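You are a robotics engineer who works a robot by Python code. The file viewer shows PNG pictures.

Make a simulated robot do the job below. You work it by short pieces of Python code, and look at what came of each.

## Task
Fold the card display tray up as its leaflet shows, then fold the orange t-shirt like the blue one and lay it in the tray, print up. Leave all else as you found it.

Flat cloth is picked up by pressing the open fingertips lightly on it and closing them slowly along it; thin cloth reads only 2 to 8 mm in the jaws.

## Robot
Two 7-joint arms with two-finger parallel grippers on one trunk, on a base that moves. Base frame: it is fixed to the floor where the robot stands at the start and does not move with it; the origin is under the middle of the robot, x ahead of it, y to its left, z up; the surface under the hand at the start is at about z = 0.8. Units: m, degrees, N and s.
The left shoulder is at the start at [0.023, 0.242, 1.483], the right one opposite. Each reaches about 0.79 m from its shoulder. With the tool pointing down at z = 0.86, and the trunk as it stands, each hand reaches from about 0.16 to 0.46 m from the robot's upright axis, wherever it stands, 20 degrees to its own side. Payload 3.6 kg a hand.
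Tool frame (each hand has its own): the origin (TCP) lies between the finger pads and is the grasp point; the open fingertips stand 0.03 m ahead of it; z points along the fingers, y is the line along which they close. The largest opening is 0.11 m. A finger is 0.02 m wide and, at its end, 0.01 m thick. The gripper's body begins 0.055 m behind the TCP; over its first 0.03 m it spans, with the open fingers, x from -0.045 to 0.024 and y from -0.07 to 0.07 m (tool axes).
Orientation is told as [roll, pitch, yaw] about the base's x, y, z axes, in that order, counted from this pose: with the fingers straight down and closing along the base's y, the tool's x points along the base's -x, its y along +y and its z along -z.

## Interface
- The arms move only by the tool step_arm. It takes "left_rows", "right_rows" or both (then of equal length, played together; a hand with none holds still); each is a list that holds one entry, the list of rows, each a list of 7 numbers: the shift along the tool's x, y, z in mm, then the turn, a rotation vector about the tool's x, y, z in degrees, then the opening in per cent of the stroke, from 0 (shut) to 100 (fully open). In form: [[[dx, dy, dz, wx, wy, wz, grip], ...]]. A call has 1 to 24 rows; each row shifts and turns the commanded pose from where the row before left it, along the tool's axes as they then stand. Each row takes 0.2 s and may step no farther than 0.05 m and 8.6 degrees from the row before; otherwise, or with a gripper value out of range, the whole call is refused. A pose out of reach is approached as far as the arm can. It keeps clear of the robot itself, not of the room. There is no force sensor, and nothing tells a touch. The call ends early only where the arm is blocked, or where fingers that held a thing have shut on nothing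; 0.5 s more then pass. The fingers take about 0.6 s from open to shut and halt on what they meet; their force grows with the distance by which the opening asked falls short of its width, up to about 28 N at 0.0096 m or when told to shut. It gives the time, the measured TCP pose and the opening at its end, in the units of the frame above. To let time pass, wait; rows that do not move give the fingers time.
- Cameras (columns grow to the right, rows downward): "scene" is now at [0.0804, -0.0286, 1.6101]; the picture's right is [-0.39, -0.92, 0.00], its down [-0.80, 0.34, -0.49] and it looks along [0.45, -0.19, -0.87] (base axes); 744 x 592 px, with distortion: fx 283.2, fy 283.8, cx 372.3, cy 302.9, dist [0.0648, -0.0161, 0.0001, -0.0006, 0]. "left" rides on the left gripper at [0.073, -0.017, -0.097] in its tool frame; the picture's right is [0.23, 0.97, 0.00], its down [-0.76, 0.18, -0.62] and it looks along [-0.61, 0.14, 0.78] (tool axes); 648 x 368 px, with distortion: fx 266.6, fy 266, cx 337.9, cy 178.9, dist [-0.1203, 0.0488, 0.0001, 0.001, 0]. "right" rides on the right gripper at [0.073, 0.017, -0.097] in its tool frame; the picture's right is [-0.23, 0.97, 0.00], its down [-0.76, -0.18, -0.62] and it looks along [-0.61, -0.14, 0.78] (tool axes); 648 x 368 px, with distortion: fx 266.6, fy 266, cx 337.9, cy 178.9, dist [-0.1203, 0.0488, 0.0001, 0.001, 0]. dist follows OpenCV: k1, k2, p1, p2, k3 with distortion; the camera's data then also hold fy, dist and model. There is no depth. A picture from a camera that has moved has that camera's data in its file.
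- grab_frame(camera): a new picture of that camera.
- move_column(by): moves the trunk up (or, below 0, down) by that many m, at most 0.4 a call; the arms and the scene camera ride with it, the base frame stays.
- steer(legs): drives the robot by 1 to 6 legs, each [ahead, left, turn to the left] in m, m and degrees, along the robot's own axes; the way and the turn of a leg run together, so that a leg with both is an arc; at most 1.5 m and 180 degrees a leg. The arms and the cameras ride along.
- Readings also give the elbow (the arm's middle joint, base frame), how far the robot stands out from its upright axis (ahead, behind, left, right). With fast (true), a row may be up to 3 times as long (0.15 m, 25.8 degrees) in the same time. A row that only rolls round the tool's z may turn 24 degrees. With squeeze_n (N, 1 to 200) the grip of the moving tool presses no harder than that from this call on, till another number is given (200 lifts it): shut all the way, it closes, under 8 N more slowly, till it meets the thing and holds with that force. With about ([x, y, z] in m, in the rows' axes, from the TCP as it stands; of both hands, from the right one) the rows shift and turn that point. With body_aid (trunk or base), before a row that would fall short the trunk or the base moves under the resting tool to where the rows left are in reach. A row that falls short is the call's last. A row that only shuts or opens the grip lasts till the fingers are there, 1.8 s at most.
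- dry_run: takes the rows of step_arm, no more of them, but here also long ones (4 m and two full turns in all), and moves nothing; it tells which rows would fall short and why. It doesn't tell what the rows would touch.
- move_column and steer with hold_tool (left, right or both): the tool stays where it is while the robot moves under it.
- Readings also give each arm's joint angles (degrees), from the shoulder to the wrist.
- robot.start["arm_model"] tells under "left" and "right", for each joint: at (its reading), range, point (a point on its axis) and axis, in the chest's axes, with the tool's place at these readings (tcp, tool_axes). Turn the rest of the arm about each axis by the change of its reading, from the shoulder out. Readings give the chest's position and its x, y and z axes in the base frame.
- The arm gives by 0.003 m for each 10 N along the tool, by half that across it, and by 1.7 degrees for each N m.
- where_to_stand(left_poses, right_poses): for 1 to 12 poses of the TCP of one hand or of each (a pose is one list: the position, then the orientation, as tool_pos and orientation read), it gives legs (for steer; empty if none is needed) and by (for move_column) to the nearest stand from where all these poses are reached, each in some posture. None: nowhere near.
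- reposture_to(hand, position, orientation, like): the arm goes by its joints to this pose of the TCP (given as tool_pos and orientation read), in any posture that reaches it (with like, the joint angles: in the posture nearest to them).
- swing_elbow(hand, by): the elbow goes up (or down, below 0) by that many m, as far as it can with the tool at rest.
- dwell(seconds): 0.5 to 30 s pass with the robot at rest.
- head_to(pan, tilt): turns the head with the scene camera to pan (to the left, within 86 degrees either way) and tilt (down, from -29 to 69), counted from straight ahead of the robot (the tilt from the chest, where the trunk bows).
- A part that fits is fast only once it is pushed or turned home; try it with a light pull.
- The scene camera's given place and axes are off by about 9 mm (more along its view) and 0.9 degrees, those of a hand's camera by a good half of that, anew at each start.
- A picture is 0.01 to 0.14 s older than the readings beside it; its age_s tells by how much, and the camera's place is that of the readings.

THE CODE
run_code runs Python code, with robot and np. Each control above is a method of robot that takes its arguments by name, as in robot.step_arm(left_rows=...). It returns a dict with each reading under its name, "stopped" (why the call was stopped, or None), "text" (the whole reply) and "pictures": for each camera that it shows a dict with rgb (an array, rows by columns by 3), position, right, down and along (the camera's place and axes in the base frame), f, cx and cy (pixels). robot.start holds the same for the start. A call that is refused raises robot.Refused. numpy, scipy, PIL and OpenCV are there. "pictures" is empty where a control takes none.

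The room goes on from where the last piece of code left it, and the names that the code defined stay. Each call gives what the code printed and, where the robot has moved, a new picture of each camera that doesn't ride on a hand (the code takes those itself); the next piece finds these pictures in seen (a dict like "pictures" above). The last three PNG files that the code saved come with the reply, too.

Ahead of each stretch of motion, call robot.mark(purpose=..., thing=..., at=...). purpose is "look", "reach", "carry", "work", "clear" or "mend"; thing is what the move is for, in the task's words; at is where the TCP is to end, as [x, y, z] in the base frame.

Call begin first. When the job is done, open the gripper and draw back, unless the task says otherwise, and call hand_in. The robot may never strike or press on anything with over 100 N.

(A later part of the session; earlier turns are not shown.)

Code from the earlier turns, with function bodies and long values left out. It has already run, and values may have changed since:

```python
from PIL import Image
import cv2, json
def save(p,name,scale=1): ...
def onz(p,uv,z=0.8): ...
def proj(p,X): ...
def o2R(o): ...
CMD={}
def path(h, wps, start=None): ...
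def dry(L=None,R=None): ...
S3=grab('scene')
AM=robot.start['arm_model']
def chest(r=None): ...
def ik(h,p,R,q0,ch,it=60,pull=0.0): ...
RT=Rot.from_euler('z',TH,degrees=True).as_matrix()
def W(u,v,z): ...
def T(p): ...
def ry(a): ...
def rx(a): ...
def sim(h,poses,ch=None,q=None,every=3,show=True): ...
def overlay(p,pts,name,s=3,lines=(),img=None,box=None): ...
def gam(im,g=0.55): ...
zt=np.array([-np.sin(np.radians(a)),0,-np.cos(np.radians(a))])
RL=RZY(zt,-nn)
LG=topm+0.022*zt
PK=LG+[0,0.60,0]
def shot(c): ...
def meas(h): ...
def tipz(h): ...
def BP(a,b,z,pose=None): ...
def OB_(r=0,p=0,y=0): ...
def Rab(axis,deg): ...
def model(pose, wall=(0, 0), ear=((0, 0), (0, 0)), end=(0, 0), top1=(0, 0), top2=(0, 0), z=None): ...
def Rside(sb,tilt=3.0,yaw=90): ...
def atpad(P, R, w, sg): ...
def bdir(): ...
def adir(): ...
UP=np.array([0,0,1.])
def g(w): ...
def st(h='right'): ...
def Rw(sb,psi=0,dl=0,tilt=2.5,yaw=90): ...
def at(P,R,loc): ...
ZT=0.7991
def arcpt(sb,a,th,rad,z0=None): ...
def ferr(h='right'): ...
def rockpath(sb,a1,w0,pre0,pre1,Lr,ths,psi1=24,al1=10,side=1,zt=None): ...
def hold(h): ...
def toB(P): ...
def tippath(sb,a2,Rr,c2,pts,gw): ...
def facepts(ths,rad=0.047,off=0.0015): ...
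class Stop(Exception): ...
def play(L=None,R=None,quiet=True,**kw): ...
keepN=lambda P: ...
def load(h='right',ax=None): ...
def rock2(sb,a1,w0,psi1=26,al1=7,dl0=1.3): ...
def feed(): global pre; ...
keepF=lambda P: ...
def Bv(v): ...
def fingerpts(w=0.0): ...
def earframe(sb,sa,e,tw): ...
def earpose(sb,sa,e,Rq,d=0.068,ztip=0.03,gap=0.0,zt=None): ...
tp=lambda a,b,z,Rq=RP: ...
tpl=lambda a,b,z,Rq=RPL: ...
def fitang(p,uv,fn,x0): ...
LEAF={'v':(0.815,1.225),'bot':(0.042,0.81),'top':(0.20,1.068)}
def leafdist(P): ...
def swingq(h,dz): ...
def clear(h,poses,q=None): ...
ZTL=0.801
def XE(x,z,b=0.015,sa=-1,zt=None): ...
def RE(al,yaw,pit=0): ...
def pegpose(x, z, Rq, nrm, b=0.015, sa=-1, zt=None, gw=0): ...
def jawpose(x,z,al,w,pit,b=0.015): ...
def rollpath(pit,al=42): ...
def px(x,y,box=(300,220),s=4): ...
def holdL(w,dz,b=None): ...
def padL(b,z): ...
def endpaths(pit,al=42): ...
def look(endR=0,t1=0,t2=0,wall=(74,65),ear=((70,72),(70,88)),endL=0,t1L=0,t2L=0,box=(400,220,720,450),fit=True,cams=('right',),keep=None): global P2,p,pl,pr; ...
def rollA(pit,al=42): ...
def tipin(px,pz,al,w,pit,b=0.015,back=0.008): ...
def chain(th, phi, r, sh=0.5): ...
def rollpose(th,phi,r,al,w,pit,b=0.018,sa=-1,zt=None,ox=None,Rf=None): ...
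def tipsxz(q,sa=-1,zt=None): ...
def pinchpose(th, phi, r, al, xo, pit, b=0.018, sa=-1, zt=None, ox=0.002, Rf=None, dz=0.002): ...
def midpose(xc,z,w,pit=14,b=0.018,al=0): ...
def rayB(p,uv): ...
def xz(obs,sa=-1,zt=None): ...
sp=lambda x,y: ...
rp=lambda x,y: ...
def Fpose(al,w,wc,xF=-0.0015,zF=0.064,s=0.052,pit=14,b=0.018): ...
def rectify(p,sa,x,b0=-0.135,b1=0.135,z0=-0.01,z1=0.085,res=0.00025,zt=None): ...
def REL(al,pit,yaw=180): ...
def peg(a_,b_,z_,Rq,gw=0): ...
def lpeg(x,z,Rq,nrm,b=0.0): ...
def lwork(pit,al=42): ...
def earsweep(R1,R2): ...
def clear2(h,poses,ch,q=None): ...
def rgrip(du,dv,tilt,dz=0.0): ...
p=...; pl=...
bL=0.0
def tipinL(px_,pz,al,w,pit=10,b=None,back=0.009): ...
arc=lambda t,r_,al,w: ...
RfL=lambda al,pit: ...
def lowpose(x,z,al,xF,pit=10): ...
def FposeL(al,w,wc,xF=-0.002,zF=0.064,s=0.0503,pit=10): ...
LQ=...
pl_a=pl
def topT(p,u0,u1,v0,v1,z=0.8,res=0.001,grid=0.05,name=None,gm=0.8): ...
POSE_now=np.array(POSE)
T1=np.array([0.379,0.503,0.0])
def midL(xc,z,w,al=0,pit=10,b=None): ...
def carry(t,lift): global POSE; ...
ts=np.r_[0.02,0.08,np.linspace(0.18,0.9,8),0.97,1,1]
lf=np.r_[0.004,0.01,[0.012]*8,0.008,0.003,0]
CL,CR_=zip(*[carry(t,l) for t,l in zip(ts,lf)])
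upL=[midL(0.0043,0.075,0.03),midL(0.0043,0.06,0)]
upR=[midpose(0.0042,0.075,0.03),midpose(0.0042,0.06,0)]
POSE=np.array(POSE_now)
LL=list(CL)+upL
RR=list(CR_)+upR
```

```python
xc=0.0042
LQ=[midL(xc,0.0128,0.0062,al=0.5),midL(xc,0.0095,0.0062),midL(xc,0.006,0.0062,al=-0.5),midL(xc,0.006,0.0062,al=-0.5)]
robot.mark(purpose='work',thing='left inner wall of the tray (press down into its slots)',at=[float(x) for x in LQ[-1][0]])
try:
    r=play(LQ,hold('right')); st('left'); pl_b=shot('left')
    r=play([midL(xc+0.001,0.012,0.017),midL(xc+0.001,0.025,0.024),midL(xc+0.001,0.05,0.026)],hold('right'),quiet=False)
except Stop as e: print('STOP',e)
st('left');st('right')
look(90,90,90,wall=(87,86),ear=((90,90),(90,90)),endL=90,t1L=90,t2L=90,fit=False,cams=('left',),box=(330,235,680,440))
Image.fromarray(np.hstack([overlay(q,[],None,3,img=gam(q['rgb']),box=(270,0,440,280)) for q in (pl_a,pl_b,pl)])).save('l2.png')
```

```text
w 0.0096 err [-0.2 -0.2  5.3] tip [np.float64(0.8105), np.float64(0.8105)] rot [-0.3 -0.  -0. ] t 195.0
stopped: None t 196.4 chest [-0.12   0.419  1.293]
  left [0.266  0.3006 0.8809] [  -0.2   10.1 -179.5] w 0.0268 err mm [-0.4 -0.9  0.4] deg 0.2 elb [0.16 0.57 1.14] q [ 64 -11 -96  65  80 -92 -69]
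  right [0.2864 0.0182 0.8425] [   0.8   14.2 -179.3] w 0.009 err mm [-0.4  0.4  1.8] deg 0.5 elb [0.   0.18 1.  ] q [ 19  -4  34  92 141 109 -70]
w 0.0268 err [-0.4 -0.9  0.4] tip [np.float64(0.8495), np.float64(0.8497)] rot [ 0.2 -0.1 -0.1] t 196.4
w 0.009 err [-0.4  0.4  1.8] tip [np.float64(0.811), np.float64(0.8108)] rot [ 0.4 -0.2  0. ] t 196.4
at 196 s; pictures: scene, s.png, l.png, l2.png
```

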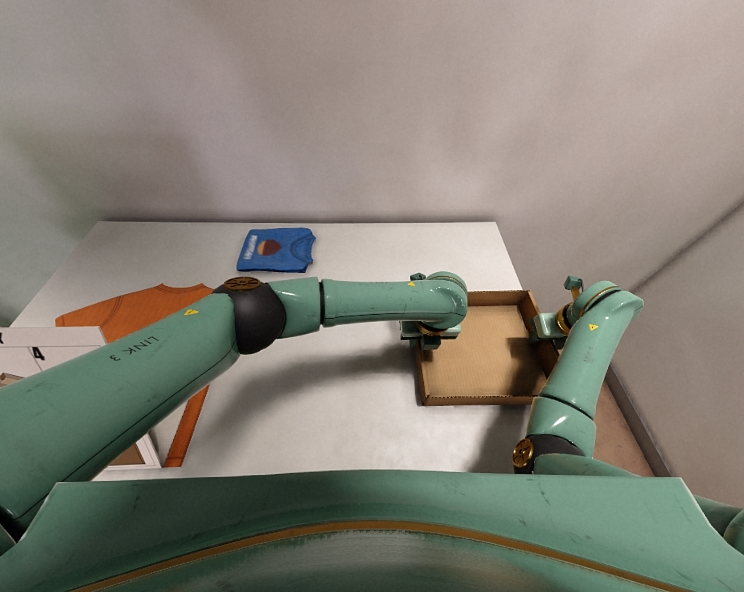

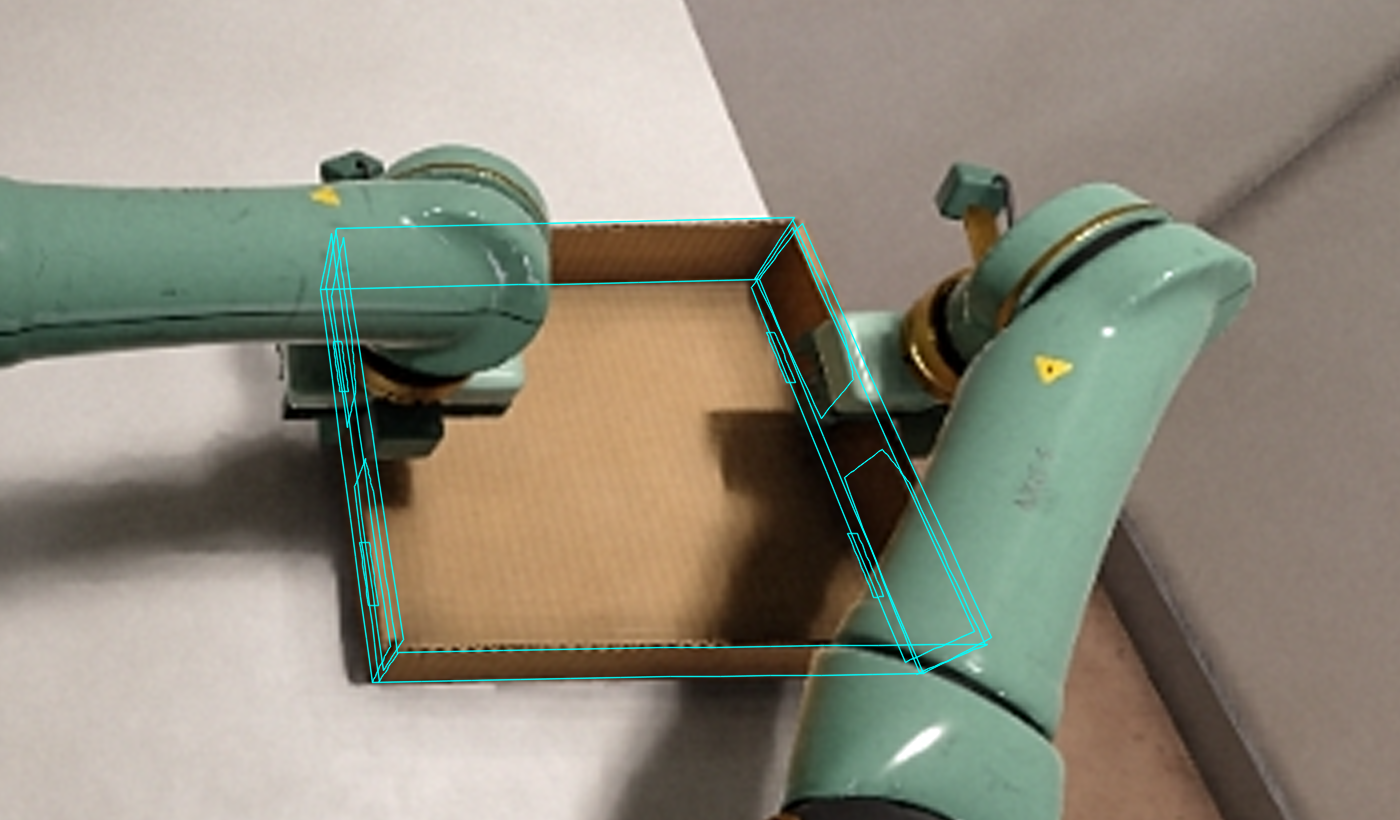

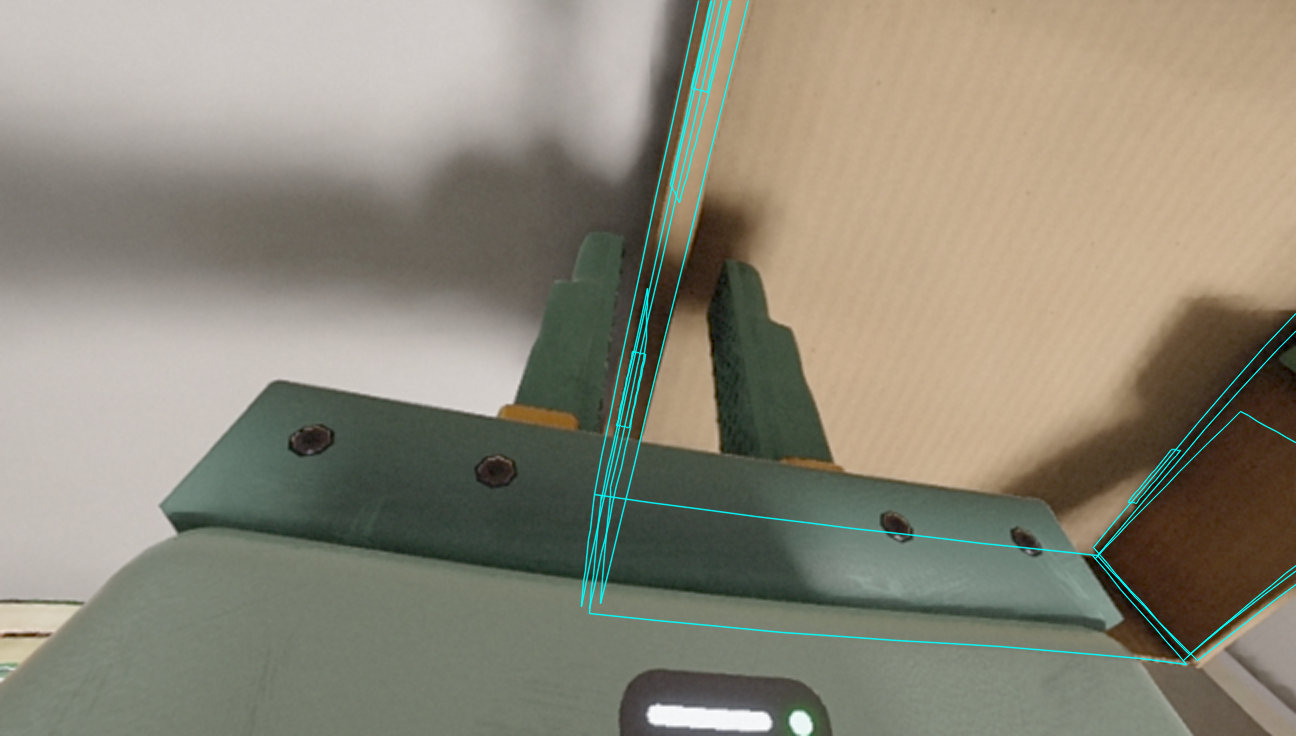

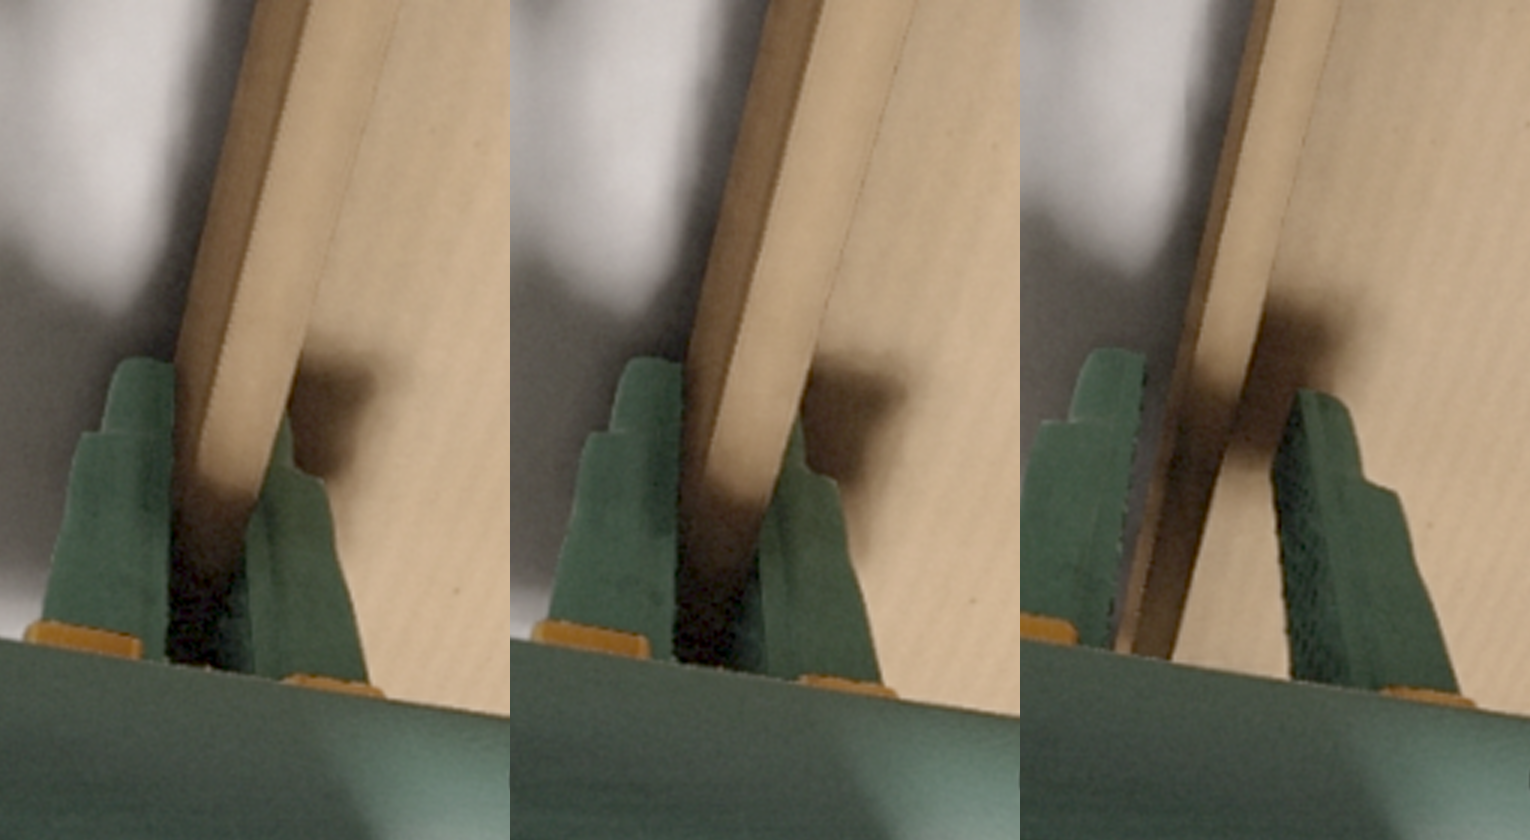

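```python
LQ=[midL(0.0052,0.071,0.022),midL(0.0055,0.076,0.004),midL(0.0055,0.072,0),midL(0.0055,0.065,0),midL(0.0055,0.0595,0)]
robot.mark(purpose='work',thing='left inner wall of the tray (press its top down)',at=[float(x) for x in LQ[-1][0]])
try: r=play(LQ,hold('right'),quiet=False)
except Stop as e: print('STOP',e)
st('left'); print('top height under the fingertip',min(tipz('left'))-ZTL)
pl=shot('left'); overlay(pl,[],'l2.png',3,img=gam(pl['rgb']),box=(200,0,500,280))
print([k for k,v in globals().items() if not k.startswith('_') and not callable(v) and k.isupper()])
print(robot.start['text'][:1500] if 'text' in robot.start else list(robot.start))
```

```text
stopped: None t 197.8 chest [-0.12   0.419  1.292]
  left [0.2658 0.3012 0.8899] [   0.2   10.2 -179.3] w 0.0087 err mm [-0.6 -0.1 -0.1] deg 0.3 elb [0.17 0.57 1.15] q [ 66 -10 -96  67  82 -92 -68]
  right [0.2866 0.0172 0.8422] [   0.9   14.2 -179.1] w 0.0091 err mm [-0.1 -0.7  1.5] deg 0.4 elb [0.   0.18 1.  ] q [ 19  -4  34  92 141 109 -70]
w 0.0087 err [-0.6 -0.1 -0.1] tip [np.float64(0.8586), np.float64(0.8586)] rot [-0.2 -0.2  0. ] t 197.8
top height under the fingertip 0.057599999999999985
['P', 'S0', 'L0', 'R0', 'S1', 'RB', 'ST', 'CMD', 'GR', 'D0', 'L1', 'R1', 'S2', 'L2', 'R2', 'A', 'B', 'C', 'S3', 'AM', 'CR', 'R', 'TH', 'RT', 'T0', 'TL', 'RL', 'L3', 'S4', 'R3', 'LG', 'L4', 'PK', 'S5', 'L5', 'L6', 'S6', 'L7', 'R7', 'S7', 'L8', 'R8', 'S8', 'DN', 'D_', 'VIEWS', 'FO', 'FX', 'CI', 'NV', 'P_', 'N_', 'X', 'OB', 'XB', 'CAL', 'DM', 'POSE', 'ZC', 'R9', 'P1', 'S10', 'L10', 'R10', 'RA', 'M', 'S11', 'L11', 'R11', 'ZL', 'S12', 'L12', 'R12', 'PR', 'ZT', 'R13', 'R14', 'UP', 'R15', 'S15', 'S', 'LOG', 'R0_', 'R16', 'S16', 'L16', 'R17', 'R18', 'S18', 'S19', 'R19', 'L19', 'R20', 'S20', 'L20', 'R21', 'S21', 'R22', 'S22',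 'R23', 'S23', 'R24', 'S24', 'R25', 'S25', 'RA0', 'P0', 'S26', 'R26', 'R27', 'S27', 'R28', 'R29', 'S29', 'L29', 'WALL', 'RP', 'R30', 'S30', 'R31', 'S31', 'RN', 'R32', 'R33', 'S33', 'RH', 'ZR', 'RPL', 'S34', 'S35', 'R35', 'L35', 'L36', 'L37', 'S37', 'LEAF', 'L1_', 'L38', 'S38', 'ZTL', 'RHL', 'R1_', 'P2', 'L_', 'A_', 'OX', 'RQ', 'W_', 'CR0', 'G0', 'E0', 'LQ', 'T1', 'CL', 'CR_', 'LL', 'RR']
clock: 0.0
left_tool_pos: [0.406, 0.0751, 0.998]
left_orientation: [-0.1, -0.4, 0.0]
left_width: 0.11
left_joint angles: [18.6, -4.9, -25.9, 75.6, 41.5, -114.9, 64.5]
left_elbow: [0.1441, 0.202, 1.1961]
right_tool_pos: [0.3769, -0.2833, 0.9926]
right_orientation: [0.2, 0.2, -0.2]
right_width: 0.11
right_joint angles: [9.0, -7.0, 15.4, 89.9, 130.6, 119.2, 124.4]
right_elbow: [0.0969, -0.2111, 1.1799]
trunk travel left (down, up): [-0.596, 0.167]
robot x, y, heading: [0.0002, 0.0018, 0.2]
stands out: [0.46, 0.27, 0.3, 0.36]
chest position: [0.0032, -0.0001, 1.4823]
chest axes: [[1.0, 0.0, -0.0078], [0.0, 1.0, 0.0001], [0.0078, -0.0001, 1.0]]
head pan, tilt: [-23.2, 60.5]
at 198 s; pictures: scene, l2.png
```

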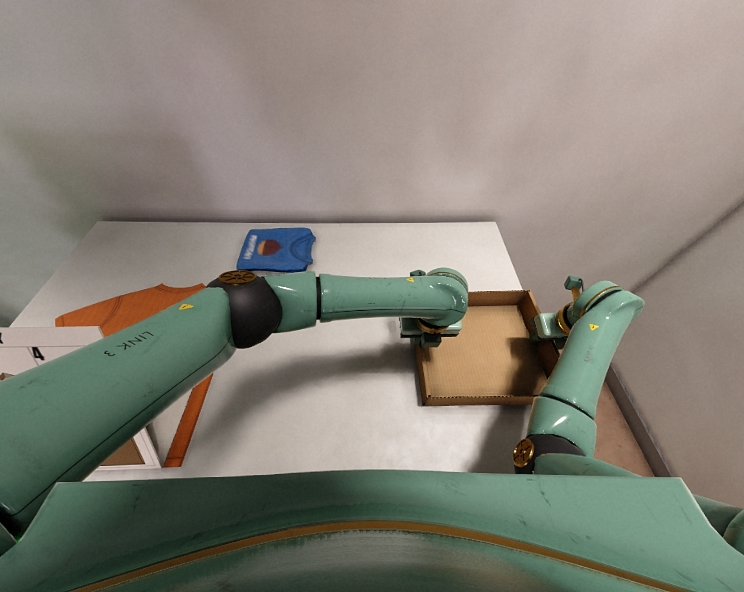

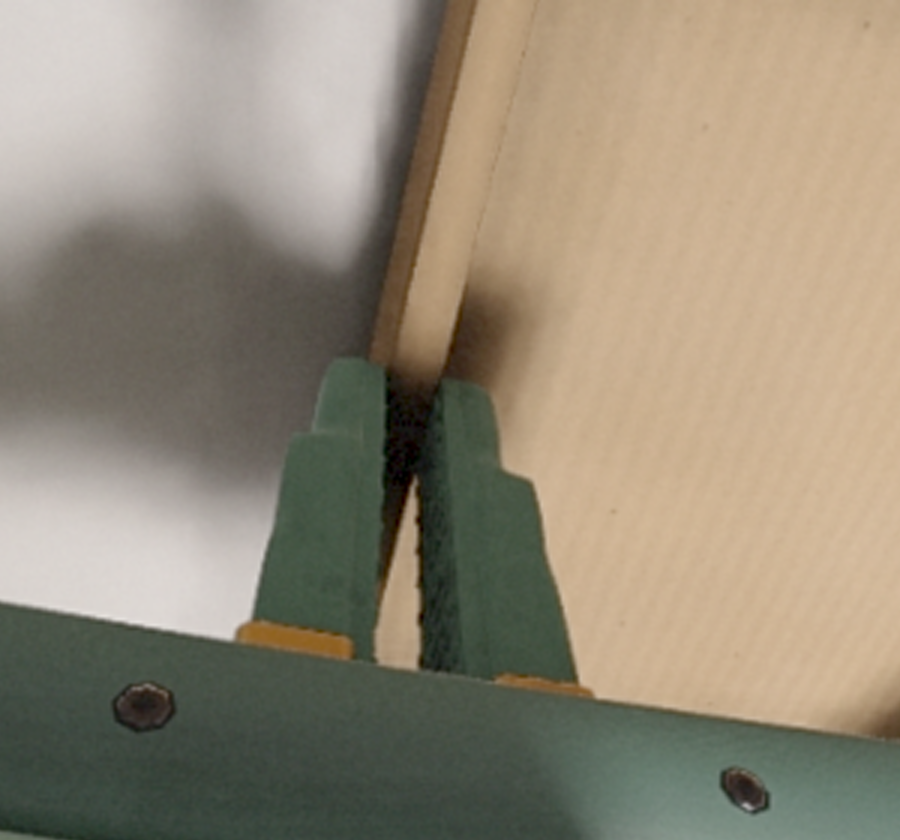

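```python
LQ=[midL(0.0052,0.0595,0.015),midL(0.0052,0.068,0.015),midL(0.0055,0.073,0.015)]
robot.mark(purpose='mend',thing='left inner wall of the tray (press its top down)',at=[float(x) for x in midL(0.0055,0.0595,0)[0]])
try:
    r=play(LQ,hold('right')); r=play([midL(0.0055,0.073,0)],hold('right')); st('left')
    if meas('left')[2]<0.003:
        r=play([midL(0.0055,0.066,0),midL(0.0055,0.059,0)],hold('right'),quiet=False)
except Stop as e: print('STOP',e)
st('left'); print('top height under the fingertip',min(tipz('left'))-ZTL)
pl=shot('left'); overlay(pl,[],'l2.png',3,img=gam(pl['rgb']),box=(200,0,500,280))
print([ (k,np.round(T(globals()[k]['position']),2)) for k in ('S0','S1','S2','S3','S4','S5','S6','S7','S8')])
```

```text
w 0.0 err [-0.5 -0.5  0.4] tip [np.float64(0.8726), np.float64(0.8726)] rot [-0.   0.1  0.1] t 199.7
stopped: None t 200.5 chest [-0.121  0.42   1.293]
  left [0.2664 0.2996 0.8977] [ 1.000e-01  1.000e+01 -1.793e+02] w 0.0 err mm [-0.  -1.6  8.2] deg 0.1 elb [0.17 0.57 1.15] q [ 66 -10 -96  67  83 -94 -68]
  right [0.2864 0.0179 0.8426] [   0.8   14.2 -179.2] w 0.009 err mm [-0.3  0.1  1.9] deg 0.5 elb [0.   0.18 1.  ] q [ 19  -4  34  91 141 109 -70]
w 0.0 err [-0.  -1.6  8.2] tip [np.float64(0.8664), np.float64(0.8664)] rot [-0.1 -0.   0. ] t 200.5
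top height under the fingertip 0.0653999999999999
[('S0', array([-0.08,  0.41,  1.61])), ('S1', array([-0.07,  0.49,  1.62])), ('S2', array([-0.31,  0.47,  1.62])), ('S3', array([-0.4 ,  0.38,  1.64])), ('S4', array([-0.04,  0.42,  1.52])), ('S5', array([-0.04,  0.42,  1.52])), ('S6', array([-0.04,  0.42,  1.52])), ('S7', array([-0.04,  0.42,  1.52])), ('S8', array([-0.  ,  0.42,  1.36]))]
at 201 s; pictures: scene, l2.png
```

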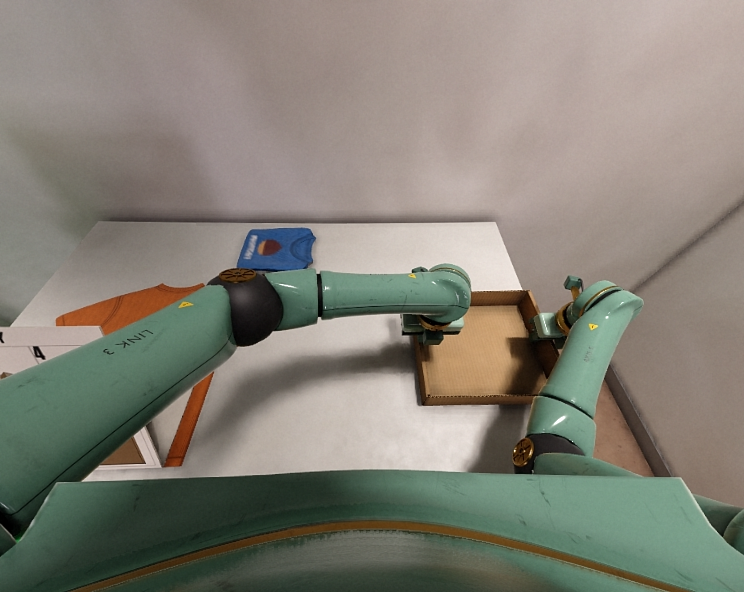

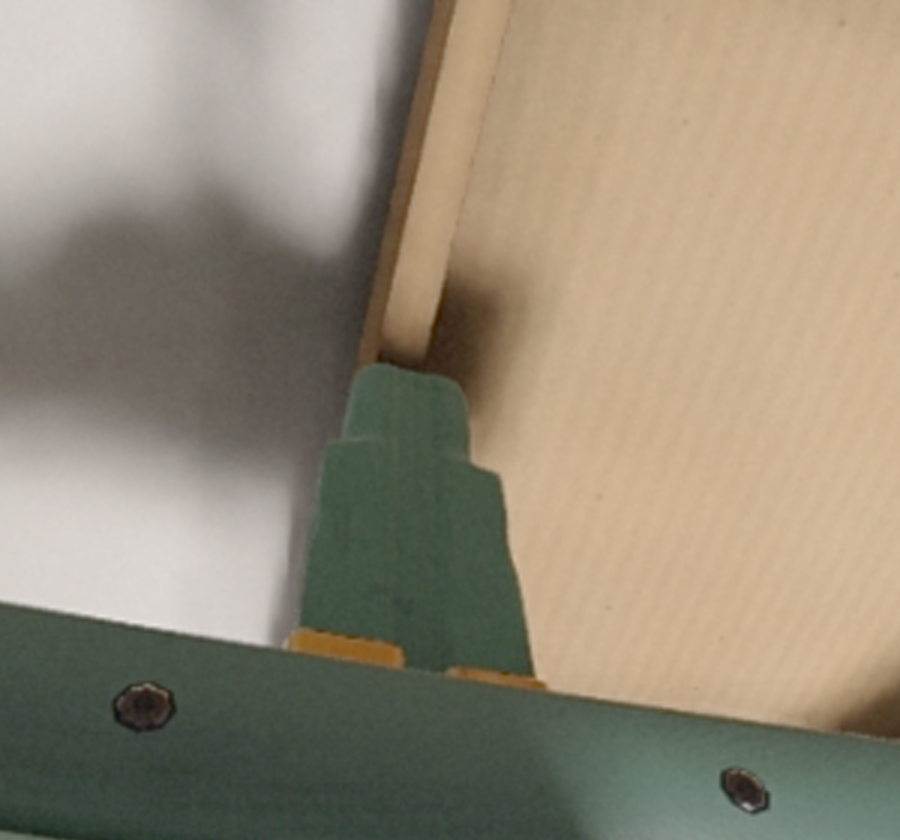

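```python
Lp=path('left',[(CMD['left'][0]+UP*0.04,None,10,1),(W(0.27,0.40,1.03),None,30,3),(W(0.29,0.62,1.16),REL(10,-10,-135),50,7)])
G1=(meas('right')[0].copy(),RE(0,180,14))
def rcarry(t,lift):
    global POSE
    POSE=POSE_now+(T1-POSE_now)*t; o=midpose(0.0040,0.0135+lift,0,al=lift*150); POSE=np.array(POSE_now); return o
ts=np.r_[0,0,0.01,0.05,np.linspace(0.14,0.9,8),0.97,1,1]; lf=np.r_[0,0,0.002,0.003,[0.003]*8,0.002,0.001,0]
Rp=[rcarry(t,l) for t,l in zip(ts,lf)]
r=dry(Lp,Rp); clear2('left',Lp,chest()); sim('left',Lp,every=3)
if 'every row' in r['text']:
    robot.mark(purpose='carry',thing='card display tray',at=[float(x) for x in Rp[-1][0]])
    try: r=play(Lp,Rp,quiet=False)
    except Stop as e: print('STOP',e)
    POSE=np.array(T1); st('left');st('right')
    look(90,90,90,wall=(87,87),ear=((90,90),(90,90)),endL=90,t1L=90,t2L=90,fit=False,cams=('right',),box=(220,205,520,400))
```

```text
every row is in reach
  leaflet dist 0.197 at elb [0.2  0.75 1.25] ikerr 0.0000 last q [  99.   48.  -87.  101.  146. -114.  -42.]
0 [0.266 0.301 0.93 ] q [ 70  -9 -94  72  87 -98 -64] err 0.0000 elb [0.18 0.58 1.17] wr [0.23 0.3  1.12]
3 [0.27 0.4  1.03] q [  82   11  -90   99  103 -109  -55] err 0.0000 elb [0.21 0.69 1.23] wr [0.24 0.4  1.22]
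6 [0.279 0.494 1.086] q [  89   28  -87  106  121 -109  -47] err 0.0000 elb [0.19 0.78 1.27] wr [0.28 0.5  1.28]
9 [0.287 0.589 1.141] q [  96   43  -86  104  140 -112  -43] err 0.0000 elb [0.15 0.85 1.3 ] wr [0.31 0.61 1.33]
10 [0.29 0.62 1.16] q [  99   48  -87  101  146 -114  -42] err 0.0000 elb [0.13 0.87 1.31] wr [0.32 0.65 1.34]
stopped: None t 204.1 chest [-0.12   0.42   1.293]
  left [0.2895 0.6194 1.1602] [   0.2  -14.  -135.3] w 0.055 err mm [-0.5 -0.6  0.2] deg 0.1 elb [0.13 0.87 1.31] q [  98   48  -86  102  146 -114  -41]
  right [0.389  0.3601 0.8438] [ -0.3  14.2 180. ] w 0.009 err mm [-0.8  0.3  2.1] deg 0.4 elb [0.07 0.26 1.04] q [ 33 -15 -14  60 142  95  -9]
w 0.055 err [-0.5 -0.6  0.2] tip [np.float64(1.1288), np.float64(1.1286)] rot [ 0.  -0.1 -0. ] t 204.1
w 0.009 err [-0.8  0.3  2.1] tip [np.float64(0.8122), np.float64(0.8123)] rot [ 0.3 -0.2  0.1] t 204.1
at 204 s; pictures: scene, s.png, r.png
```

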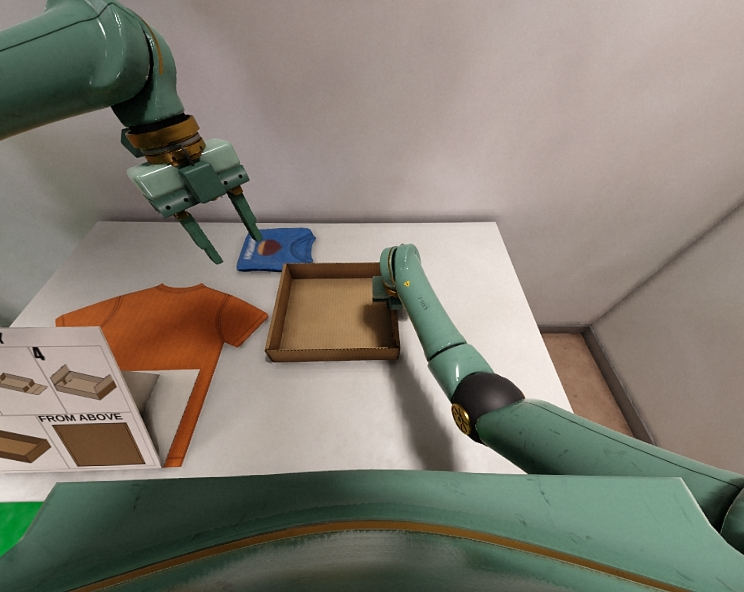

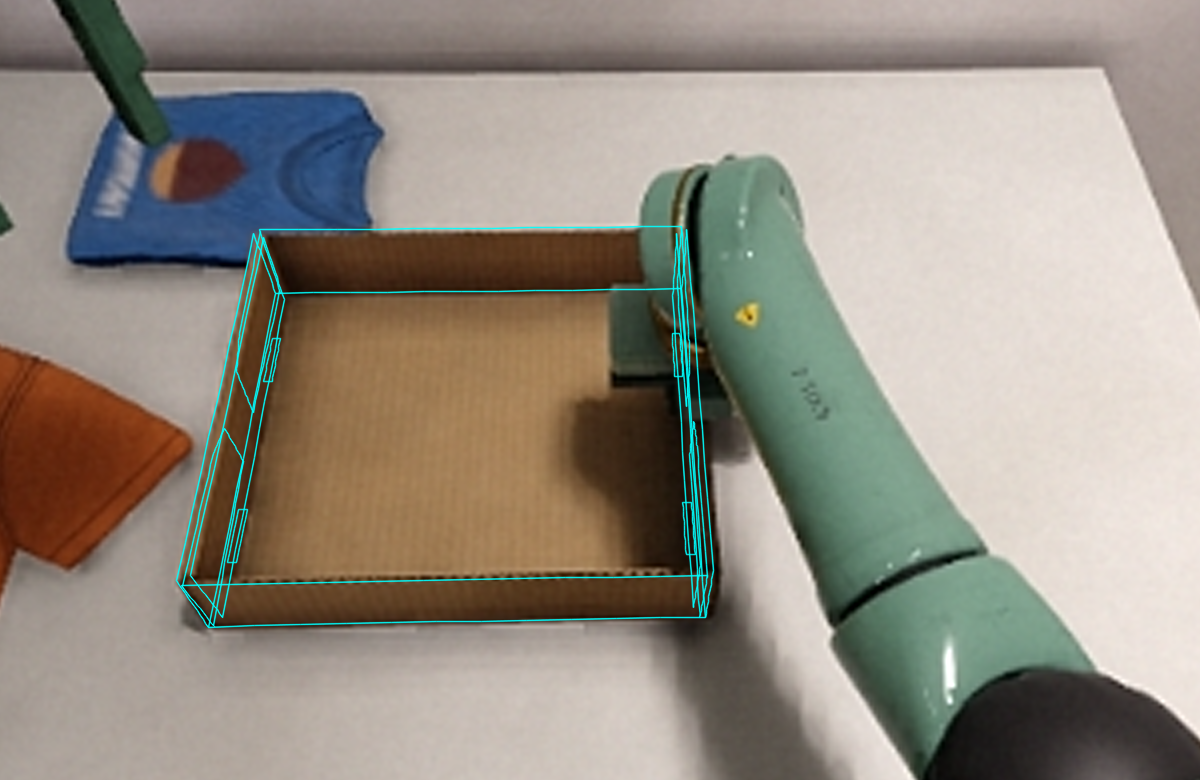

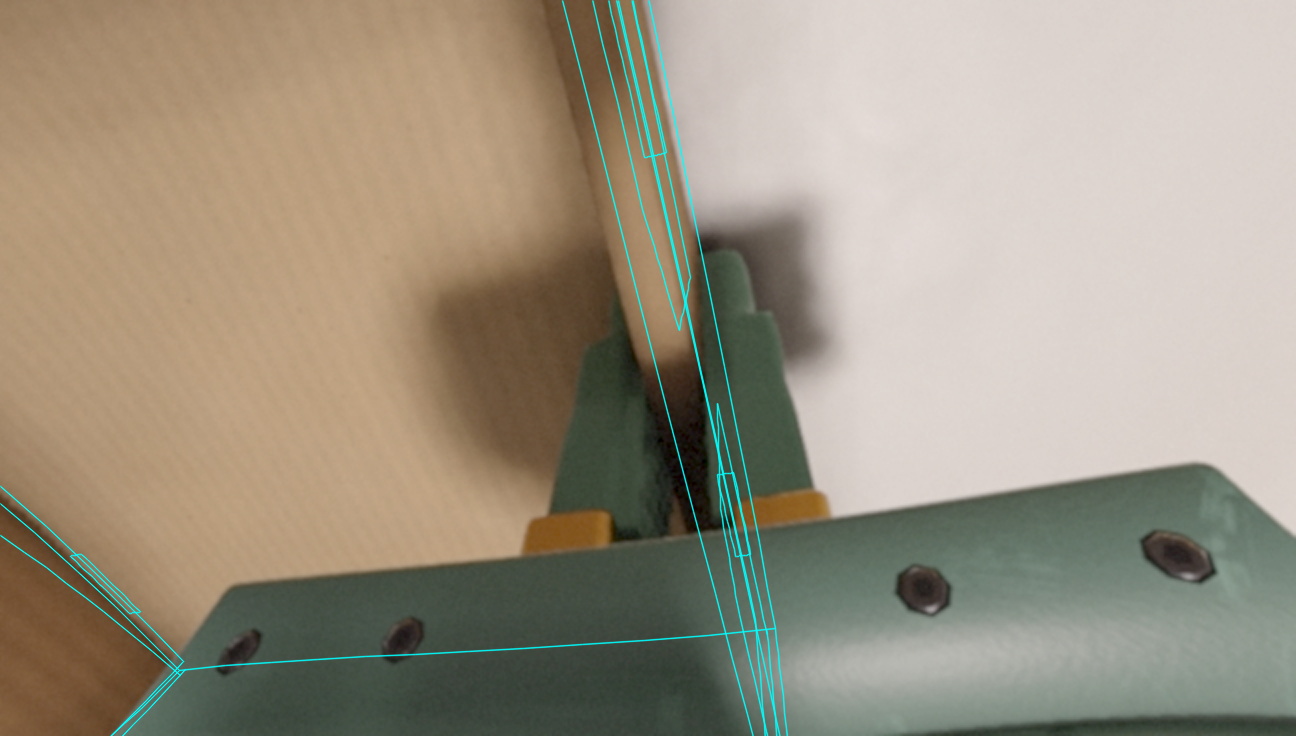

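```python
xc=0.0045
RQ=[midpose(xc,0.0145,0.02),midpose(xc,0.035,0.024),midpose(xc,0.062,0.024),midpose(0.0055,0.076,0.02)]
robot.mark(purpose='work',thing='right inner wall of the tray (press its top down)',at=[float(x) for x in midpose(0.0055,0.062,0)[0]])
try:
    r=play(None,RQ); r=play(None,[midpose(0.0055,0.076,0)]); st('right')
    if meas('right')[2]<0.003:
        r=play(None,[midpose(0.0055,0.068,0),midpose(0.0055,0.061,0)],quiet=False)
except Stop as e: print('STOP',e)
st('right'); print('top height under the fingertip',min(tipz('right'))-ZT)
p=shot('scene'); pl=shot('left'); save(pl,'l.png',2)
overlay(p,[],'s.png',8,img=gam(p['rgb'],0.6),box=(255,250,415,370))
save(S3,'s3.png',2)
```

```text
w 0.0 err [-0.6  0.3  2. ] tip [np.float64(0.8746), np.float64(0.8747)] rot [ 0.2 -0.3  0. ] t 206.0
stopped: None t 206.8 chest [-0.122  0.42   1.293]
  left [0.2877 0.6192 1.1606] [   0.3  -13.9 -135.3] w 0.055 err mm [-2.3 -0.8  0.6] deg 0.3 elb [0.13 0.87 1.31] q [  98   48  -86  102  146 -114  -41]
  right [0.3885 0.3618 0.8971] [ -0.4  14.6 180. ] w 0.0 err mm [-1.2  0.5  7.9] deg 0.7 elb [0.07 0.26 1.05] q [ 34 -14 -16  70 137 108 -15]
w 0.0 err [-1.2  0.5  7.9] tip [np.float64(0.8655), np.float64(0.8655)] rot [ 0.4 -0.6  0.1] t 206.8
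top height under the fingertip 0.06640000000000001
at 207 s; pictures: scene, l.png, s.png, s3.png
```

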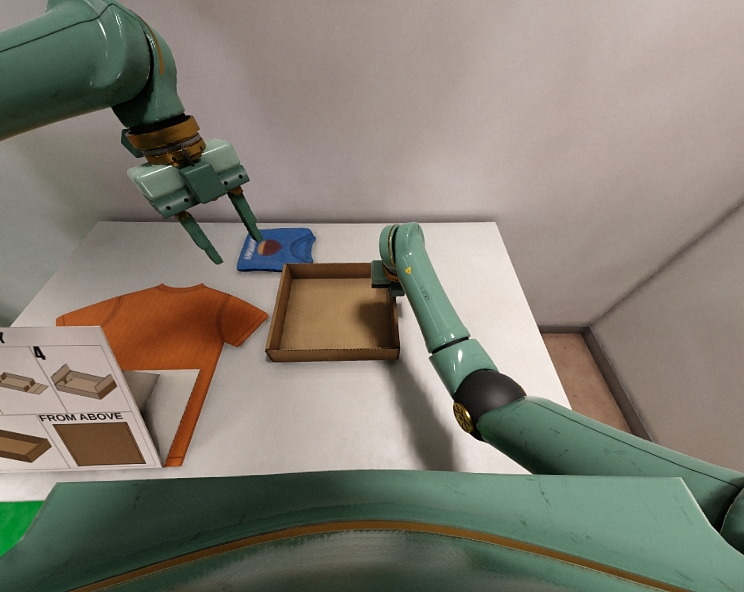

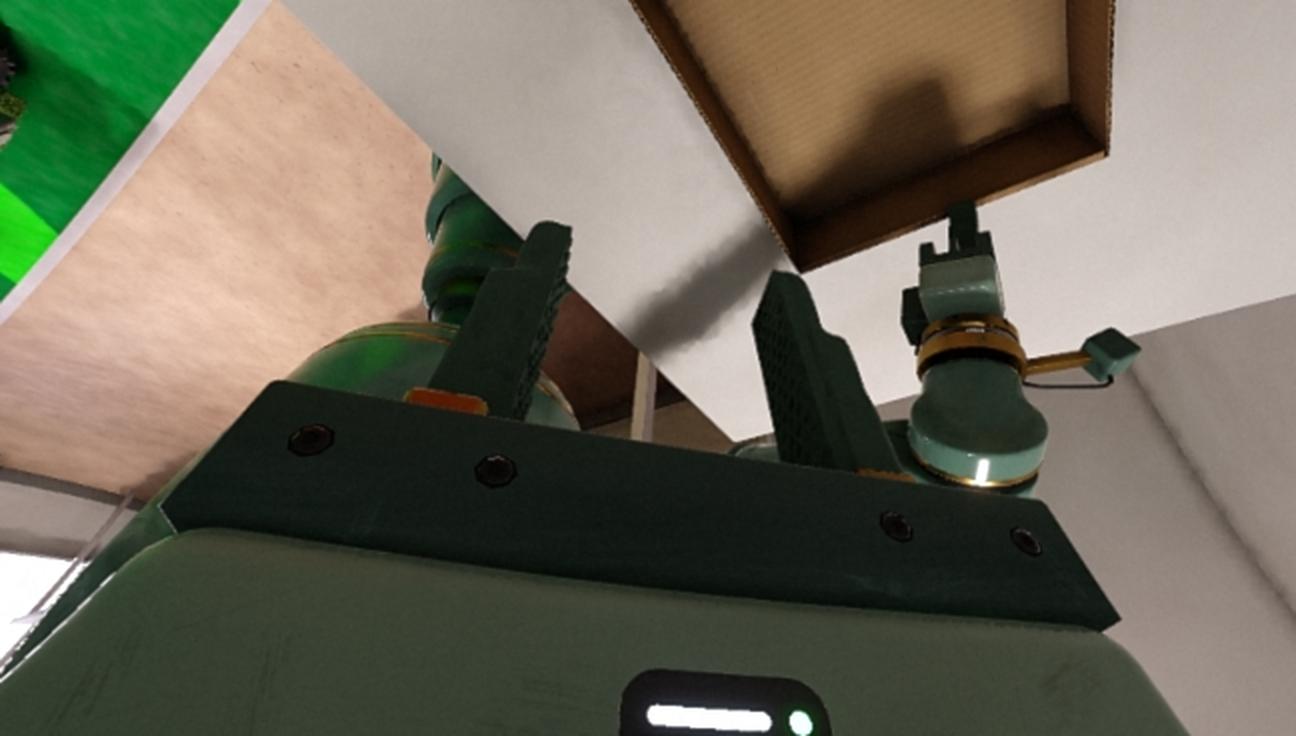

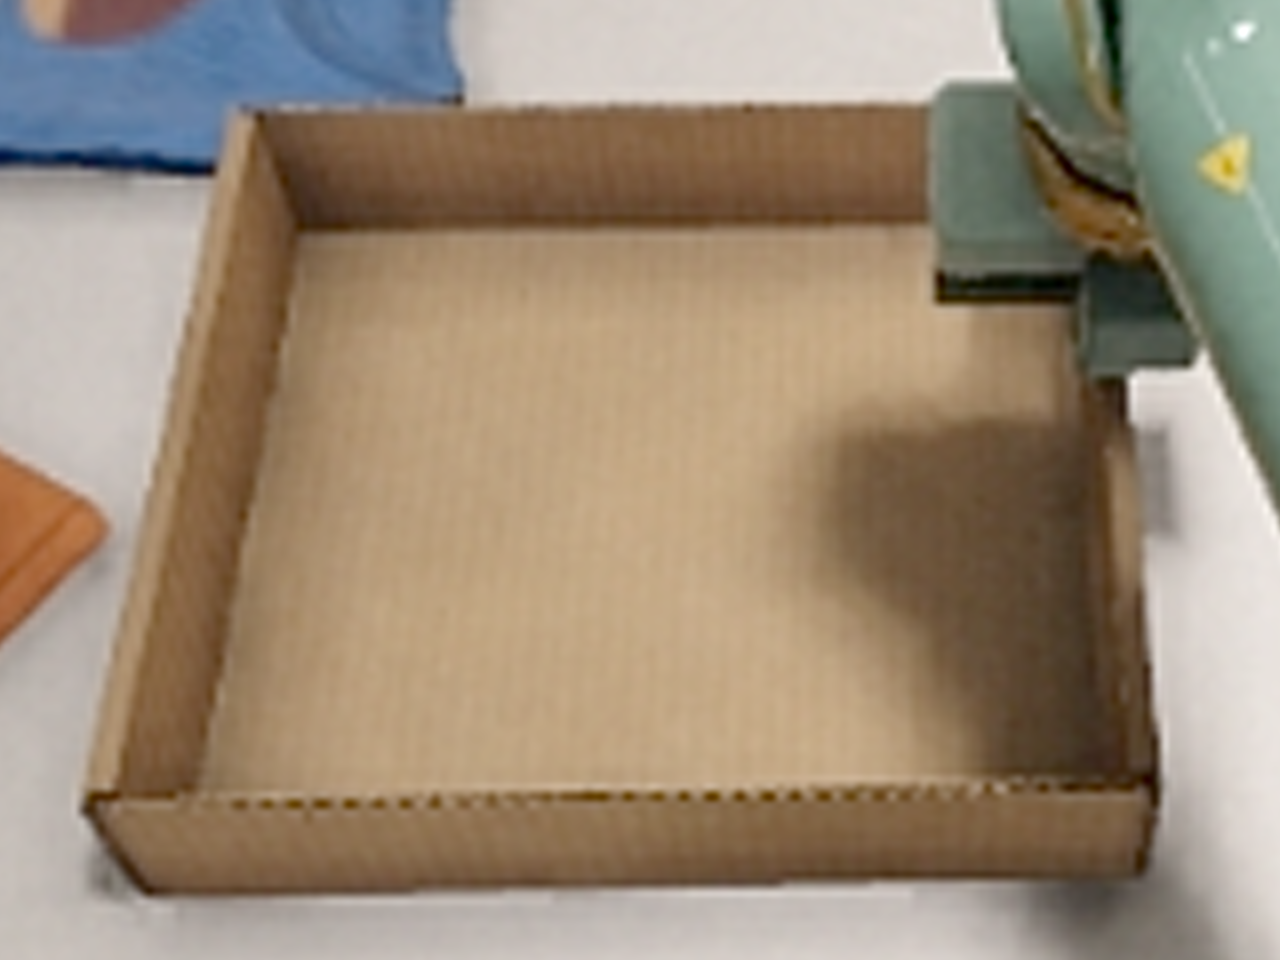

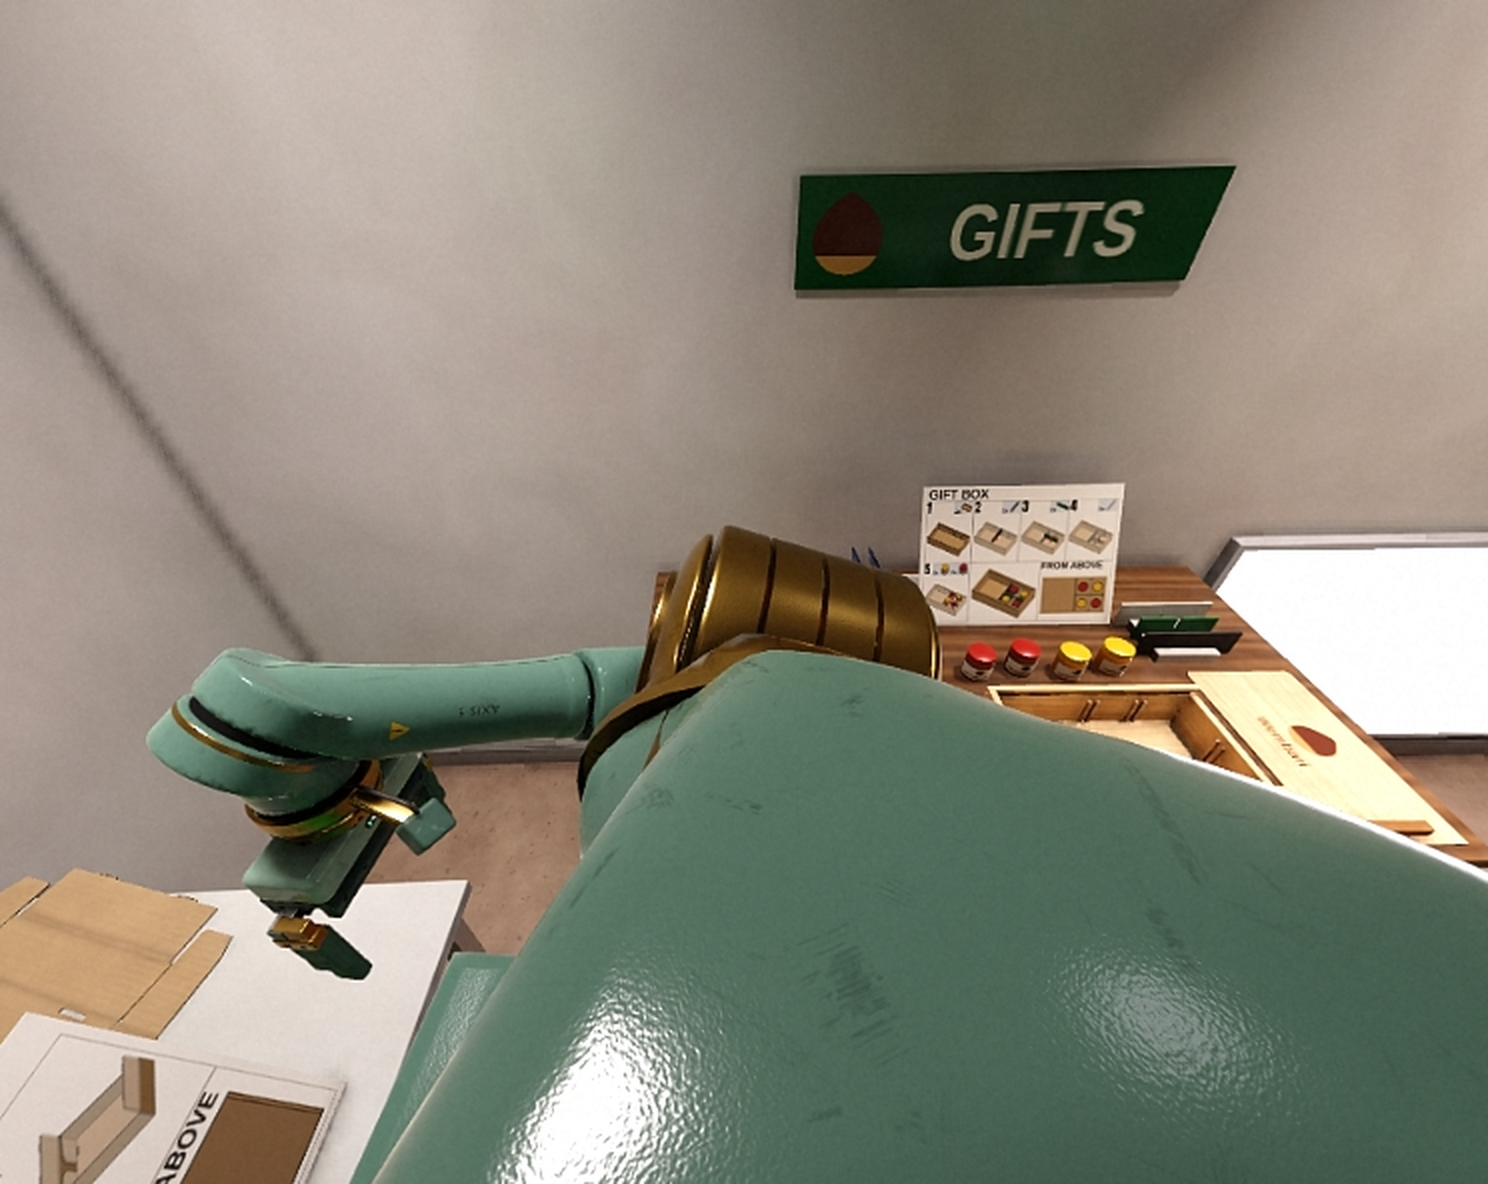

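```python
def RC(yaw,al=0,pit=0): return RT@rx(al)@ry(-pit)@o2R([0,0,yaw])
def tp(u,v,z,Rq,gg=40): return (at(W(u,v,z),Rq,[0,0,0.03]),Rq,gg)
LEAF_park=dict(LEAF); LEAF_home=dict(LEAF,v=(0.215,0.625))
c0,CR0=chest(); ch2=(c0+RT@np.array([0,0.54,0]),CR0)
rest=tp(0.30,0.68,1.15,RC(90,0,0))
seqR=[('sleeve',tp(0.375,0.705,0.80,RC(90,0))),('sl over',tp(0.375,0.86,0.9,RC(90,0,10))),('sl end',tp(0.375,1.0,0.815,RC(90,0,15))),('up',tp(0.25,0.95,0.9,RC(90,10))),('hemL',tp(0.06,1.093,0.80,RC(90,20))),('hemL end',tp(0.06,0.97,0.81,RC(90,20))),
      ('up',tp(0.25,0.88,0.9,RC(90,15))),('collar',tp(0.45,0.875,0.805,RC(90,20))),('mid',tp(0.26,0.875,0.98,RC(90,20))),('end',tp(0.07,0.875,0.82,RC(90,20,-10))),('up',tp(0.25,0.8,0.93,RC(130,0))),('tray',tp(0.37,0.648,0.82,RC(180,0,10))),('tray2',tp(0.37,1.09,0.82,RC(180,0,20)))]
LEAF=LEAF_home
rg=np.array(AM['right']['range'])
for q0 in ([95,45,90,100,50,110,-100],[95,45,90,100,-130,-110,80],[95,45,90,100,50,110,100]):
    q,e,pts=ik('right',rest[0],rest[1],np.array(q0,float),ch2,it=150); print('rest',np.round(q),round(e,4),np.round(T(pts[3]),2)); prev=rest
    for nm,ps in seqR:
        pp=path('right',[ps],start=prev); m=9
        for p_,R_,_ in pp:
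            q,e,pts=ik('right',p_,R_,q,ch2); X=np.vstack([np.linspace(pts[1],pts[3],8),np.linspace(pts[3],pts[5],12),np.linspace(pts[5],p_,6)]); m=min(m,min(leafdist(x_) for x_ in X))
        print('   %-9s'%nm,np.round(q).astype(int),'err %.3f leaf %.3f'%(e,m),'elb',np.round(T(pts[3]),2)); prev=ps
LEAF=LEAF_park
```

```text
rest [ 78. -23.  54. 109.  17. 164. -50.] 0.1414 [0.19 0.82 1.23]
   sleeve    [ 38  -8  18  59 128 109  44] err 0.000 leaf 0.100 elb [0.09 0.75 1.05]
   sl over   [ 32 -14  -9  80 125 126  57] err 0.000 leaf 0.131 elb [0.06 0.8  1.04]
   sl end    [ 38 -21 -27  47 145  89  99] err 0.000 leaf 0.210 elb [0.08 0.84 1.07]
   up        [ 25  -5 -33  97 140 144  72] err 0.000 leaf 0.177 elb [0.03 0.76 1.01]
   hemL      [-10 -16 -45  96 143 101  99] err 0.000 leaf 0.205 elb [-0.15  0.82  1.  ]
   hemL end  [-19  -6 -31 116 146 111  80] err 0.000 leaf 0.279 elb [-0.2   0.77  1.  ]
   up        [ 19   1 -21 105 143 147  61] err 0.000 leaf 0.153 elb [0.   0.72 1.  ]
   collar    [ 61 -14  34  17 143  82  61] err 0.031 leaf 0.162 elb [0.17 0.77 1.14]
   mid       [ 29   8 -23 111 149 162  61] err 0.000 leaf 0.117 elb [0.05 0.68 1.02]
   end       [-14  -3 -15 120 142 138  53] err 0.000 leaf 0.129 elb [-0.17  0.74  0.99]
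   up        [ 33  23 -39 110 152 156  31] err 0.000 leaf 0.089 elb [0.06 0.61 1.05]
   tray      [ 28   4   7  75 148 109 -43] err 0.000 leaf 0.046 elb [0.05 0.69 1.02]
   tray2     [ 53 -23 -50  18 164  70  34] err 0.123 leaf 0.079 elb [0.12 0.86 1.12]
rest [139. -23. 136. 110. -97. -74. 172.] 0.1995 [0.12 0.82 1.49]
   sleeve    [ 82 -22 130  59 -90 -54 172] err 0.265 leaf 0.136 elb [0.18 0.81 1.21]
   sl over   [109 -23 147  89 -94 -38 172] err 0.258 leaf 0.163 elb [0.19 0.82 1.35]
   sl end    [ 95 -23 147  78 -96 -28 172] err 0.362 leaf 0.153 elb [0.19 0.82 1.27]
   up        [131 -23 147 124 -86 -36 172] err 0.369 leaf 0.125 elb [0.15 0.82 1.45]
   hemL      [131 -23 147 144  31 -93 172] err 0.722 leaf 0.154 elb [0.14 0.82 1.45]
   hemL end  [106 -23 147 144  15 -76 168] err 0.468 leaf 0.146 elb [0.19 0.82 1.33]
   up        [148 -19 147 143 -53 -13 172] err 0.435 leaf 0.130 elb [0.09 0.8  1.52]
   collar    [ 72 -14 134  17  51  67  61] err 0.024 leaf 0.093 elb [0.17 0.77 1.16]
   mid       [130 -23 147 121  79  63   8] err 0.202 leaf 0.137 elb [0.15 0.82 1.44]
   end       [100 -23 147 134 117  61 -30] err 0.258 leaf 0.089 elb [0.19 0.82 1.3 ]
   up        [124 -23 147 120  81  38 -21] err 0.207 leaf 0.075 elb [0.16 0.82 1.42]
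   tray      [ 90 -17 138  75  82  42 -77] err 0.000 leaf 0.093 elb [0.2  0.79 1.25]
   tray2     [ 103  -23  147  115  103 -155  102] err 0.664 leaf 0.028 elb [0.19 0.82 1.31]
rest [  80.   50.  -57.  104. -156.  151.   78.] 0.0 [0.11 0.49 1.26]
   sleeve    [  55   28  -71   59 -144   86   94] err 0.000 leaf 0.025 elb [0.13 0.6  1.12]
   sl over   [  71   21  -88   80 -145   89  126] err 0.000 leaf 0.037 elb [0.17 0.63 1.18]
   sl end    [  65   -8  -98   47 -144   72  136] err 0.000 leaf 0.110 elb [0.16 0.78 1.14]
   up        [  70   20  -93   97 -137   86  144] err 0.000 leaf 0.104 elb [0.17 0.64 1.17]
   hemL      [  47    2 -104   96 -164   76  172] err 0.003 leaf 0.084 elb [0.1  0.74 1.06]
   hemL end  [  50   24 -106  116 -164   74  172] err 0.013 leaf 0.086 elb [0.1  0.62 1.08]
   up        [  70   35  -94  105 -130   76  140] err 0.000 leaf 0.084 elb [0.14 0.56 1.18]
   collar    [ 66   0 -87  17 -98  69  79] err 0.026 leaf 0.080 elb [0.17 0.74 1.15]
   mid       [  80   40  -93  111 -118   75  139] err 0.000 leaf 0.095 elb [0.14 0.54 1.23]
   end       [  51   42 -101  120 -143   66  152] err 0.000 leaf 0.093 elb [0.07 0.53 1.12]
   up        [  89   37 -111  110 -126   81  102] err 0.000 leaf 0.090 elb [0.16 0.55 1.26]
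   tray      [  78   41 -115   75 -116   53   29] err 0.000 leaf 0.064 elb [0.13 0.53 1.21]
   tray2     [  60  -23  -91   15 -151   65   42] err 0.110 leaf 0.065 elb [0.12 0.86 1.14]
at 207 s; pictures: none, as the robot has not moved
```

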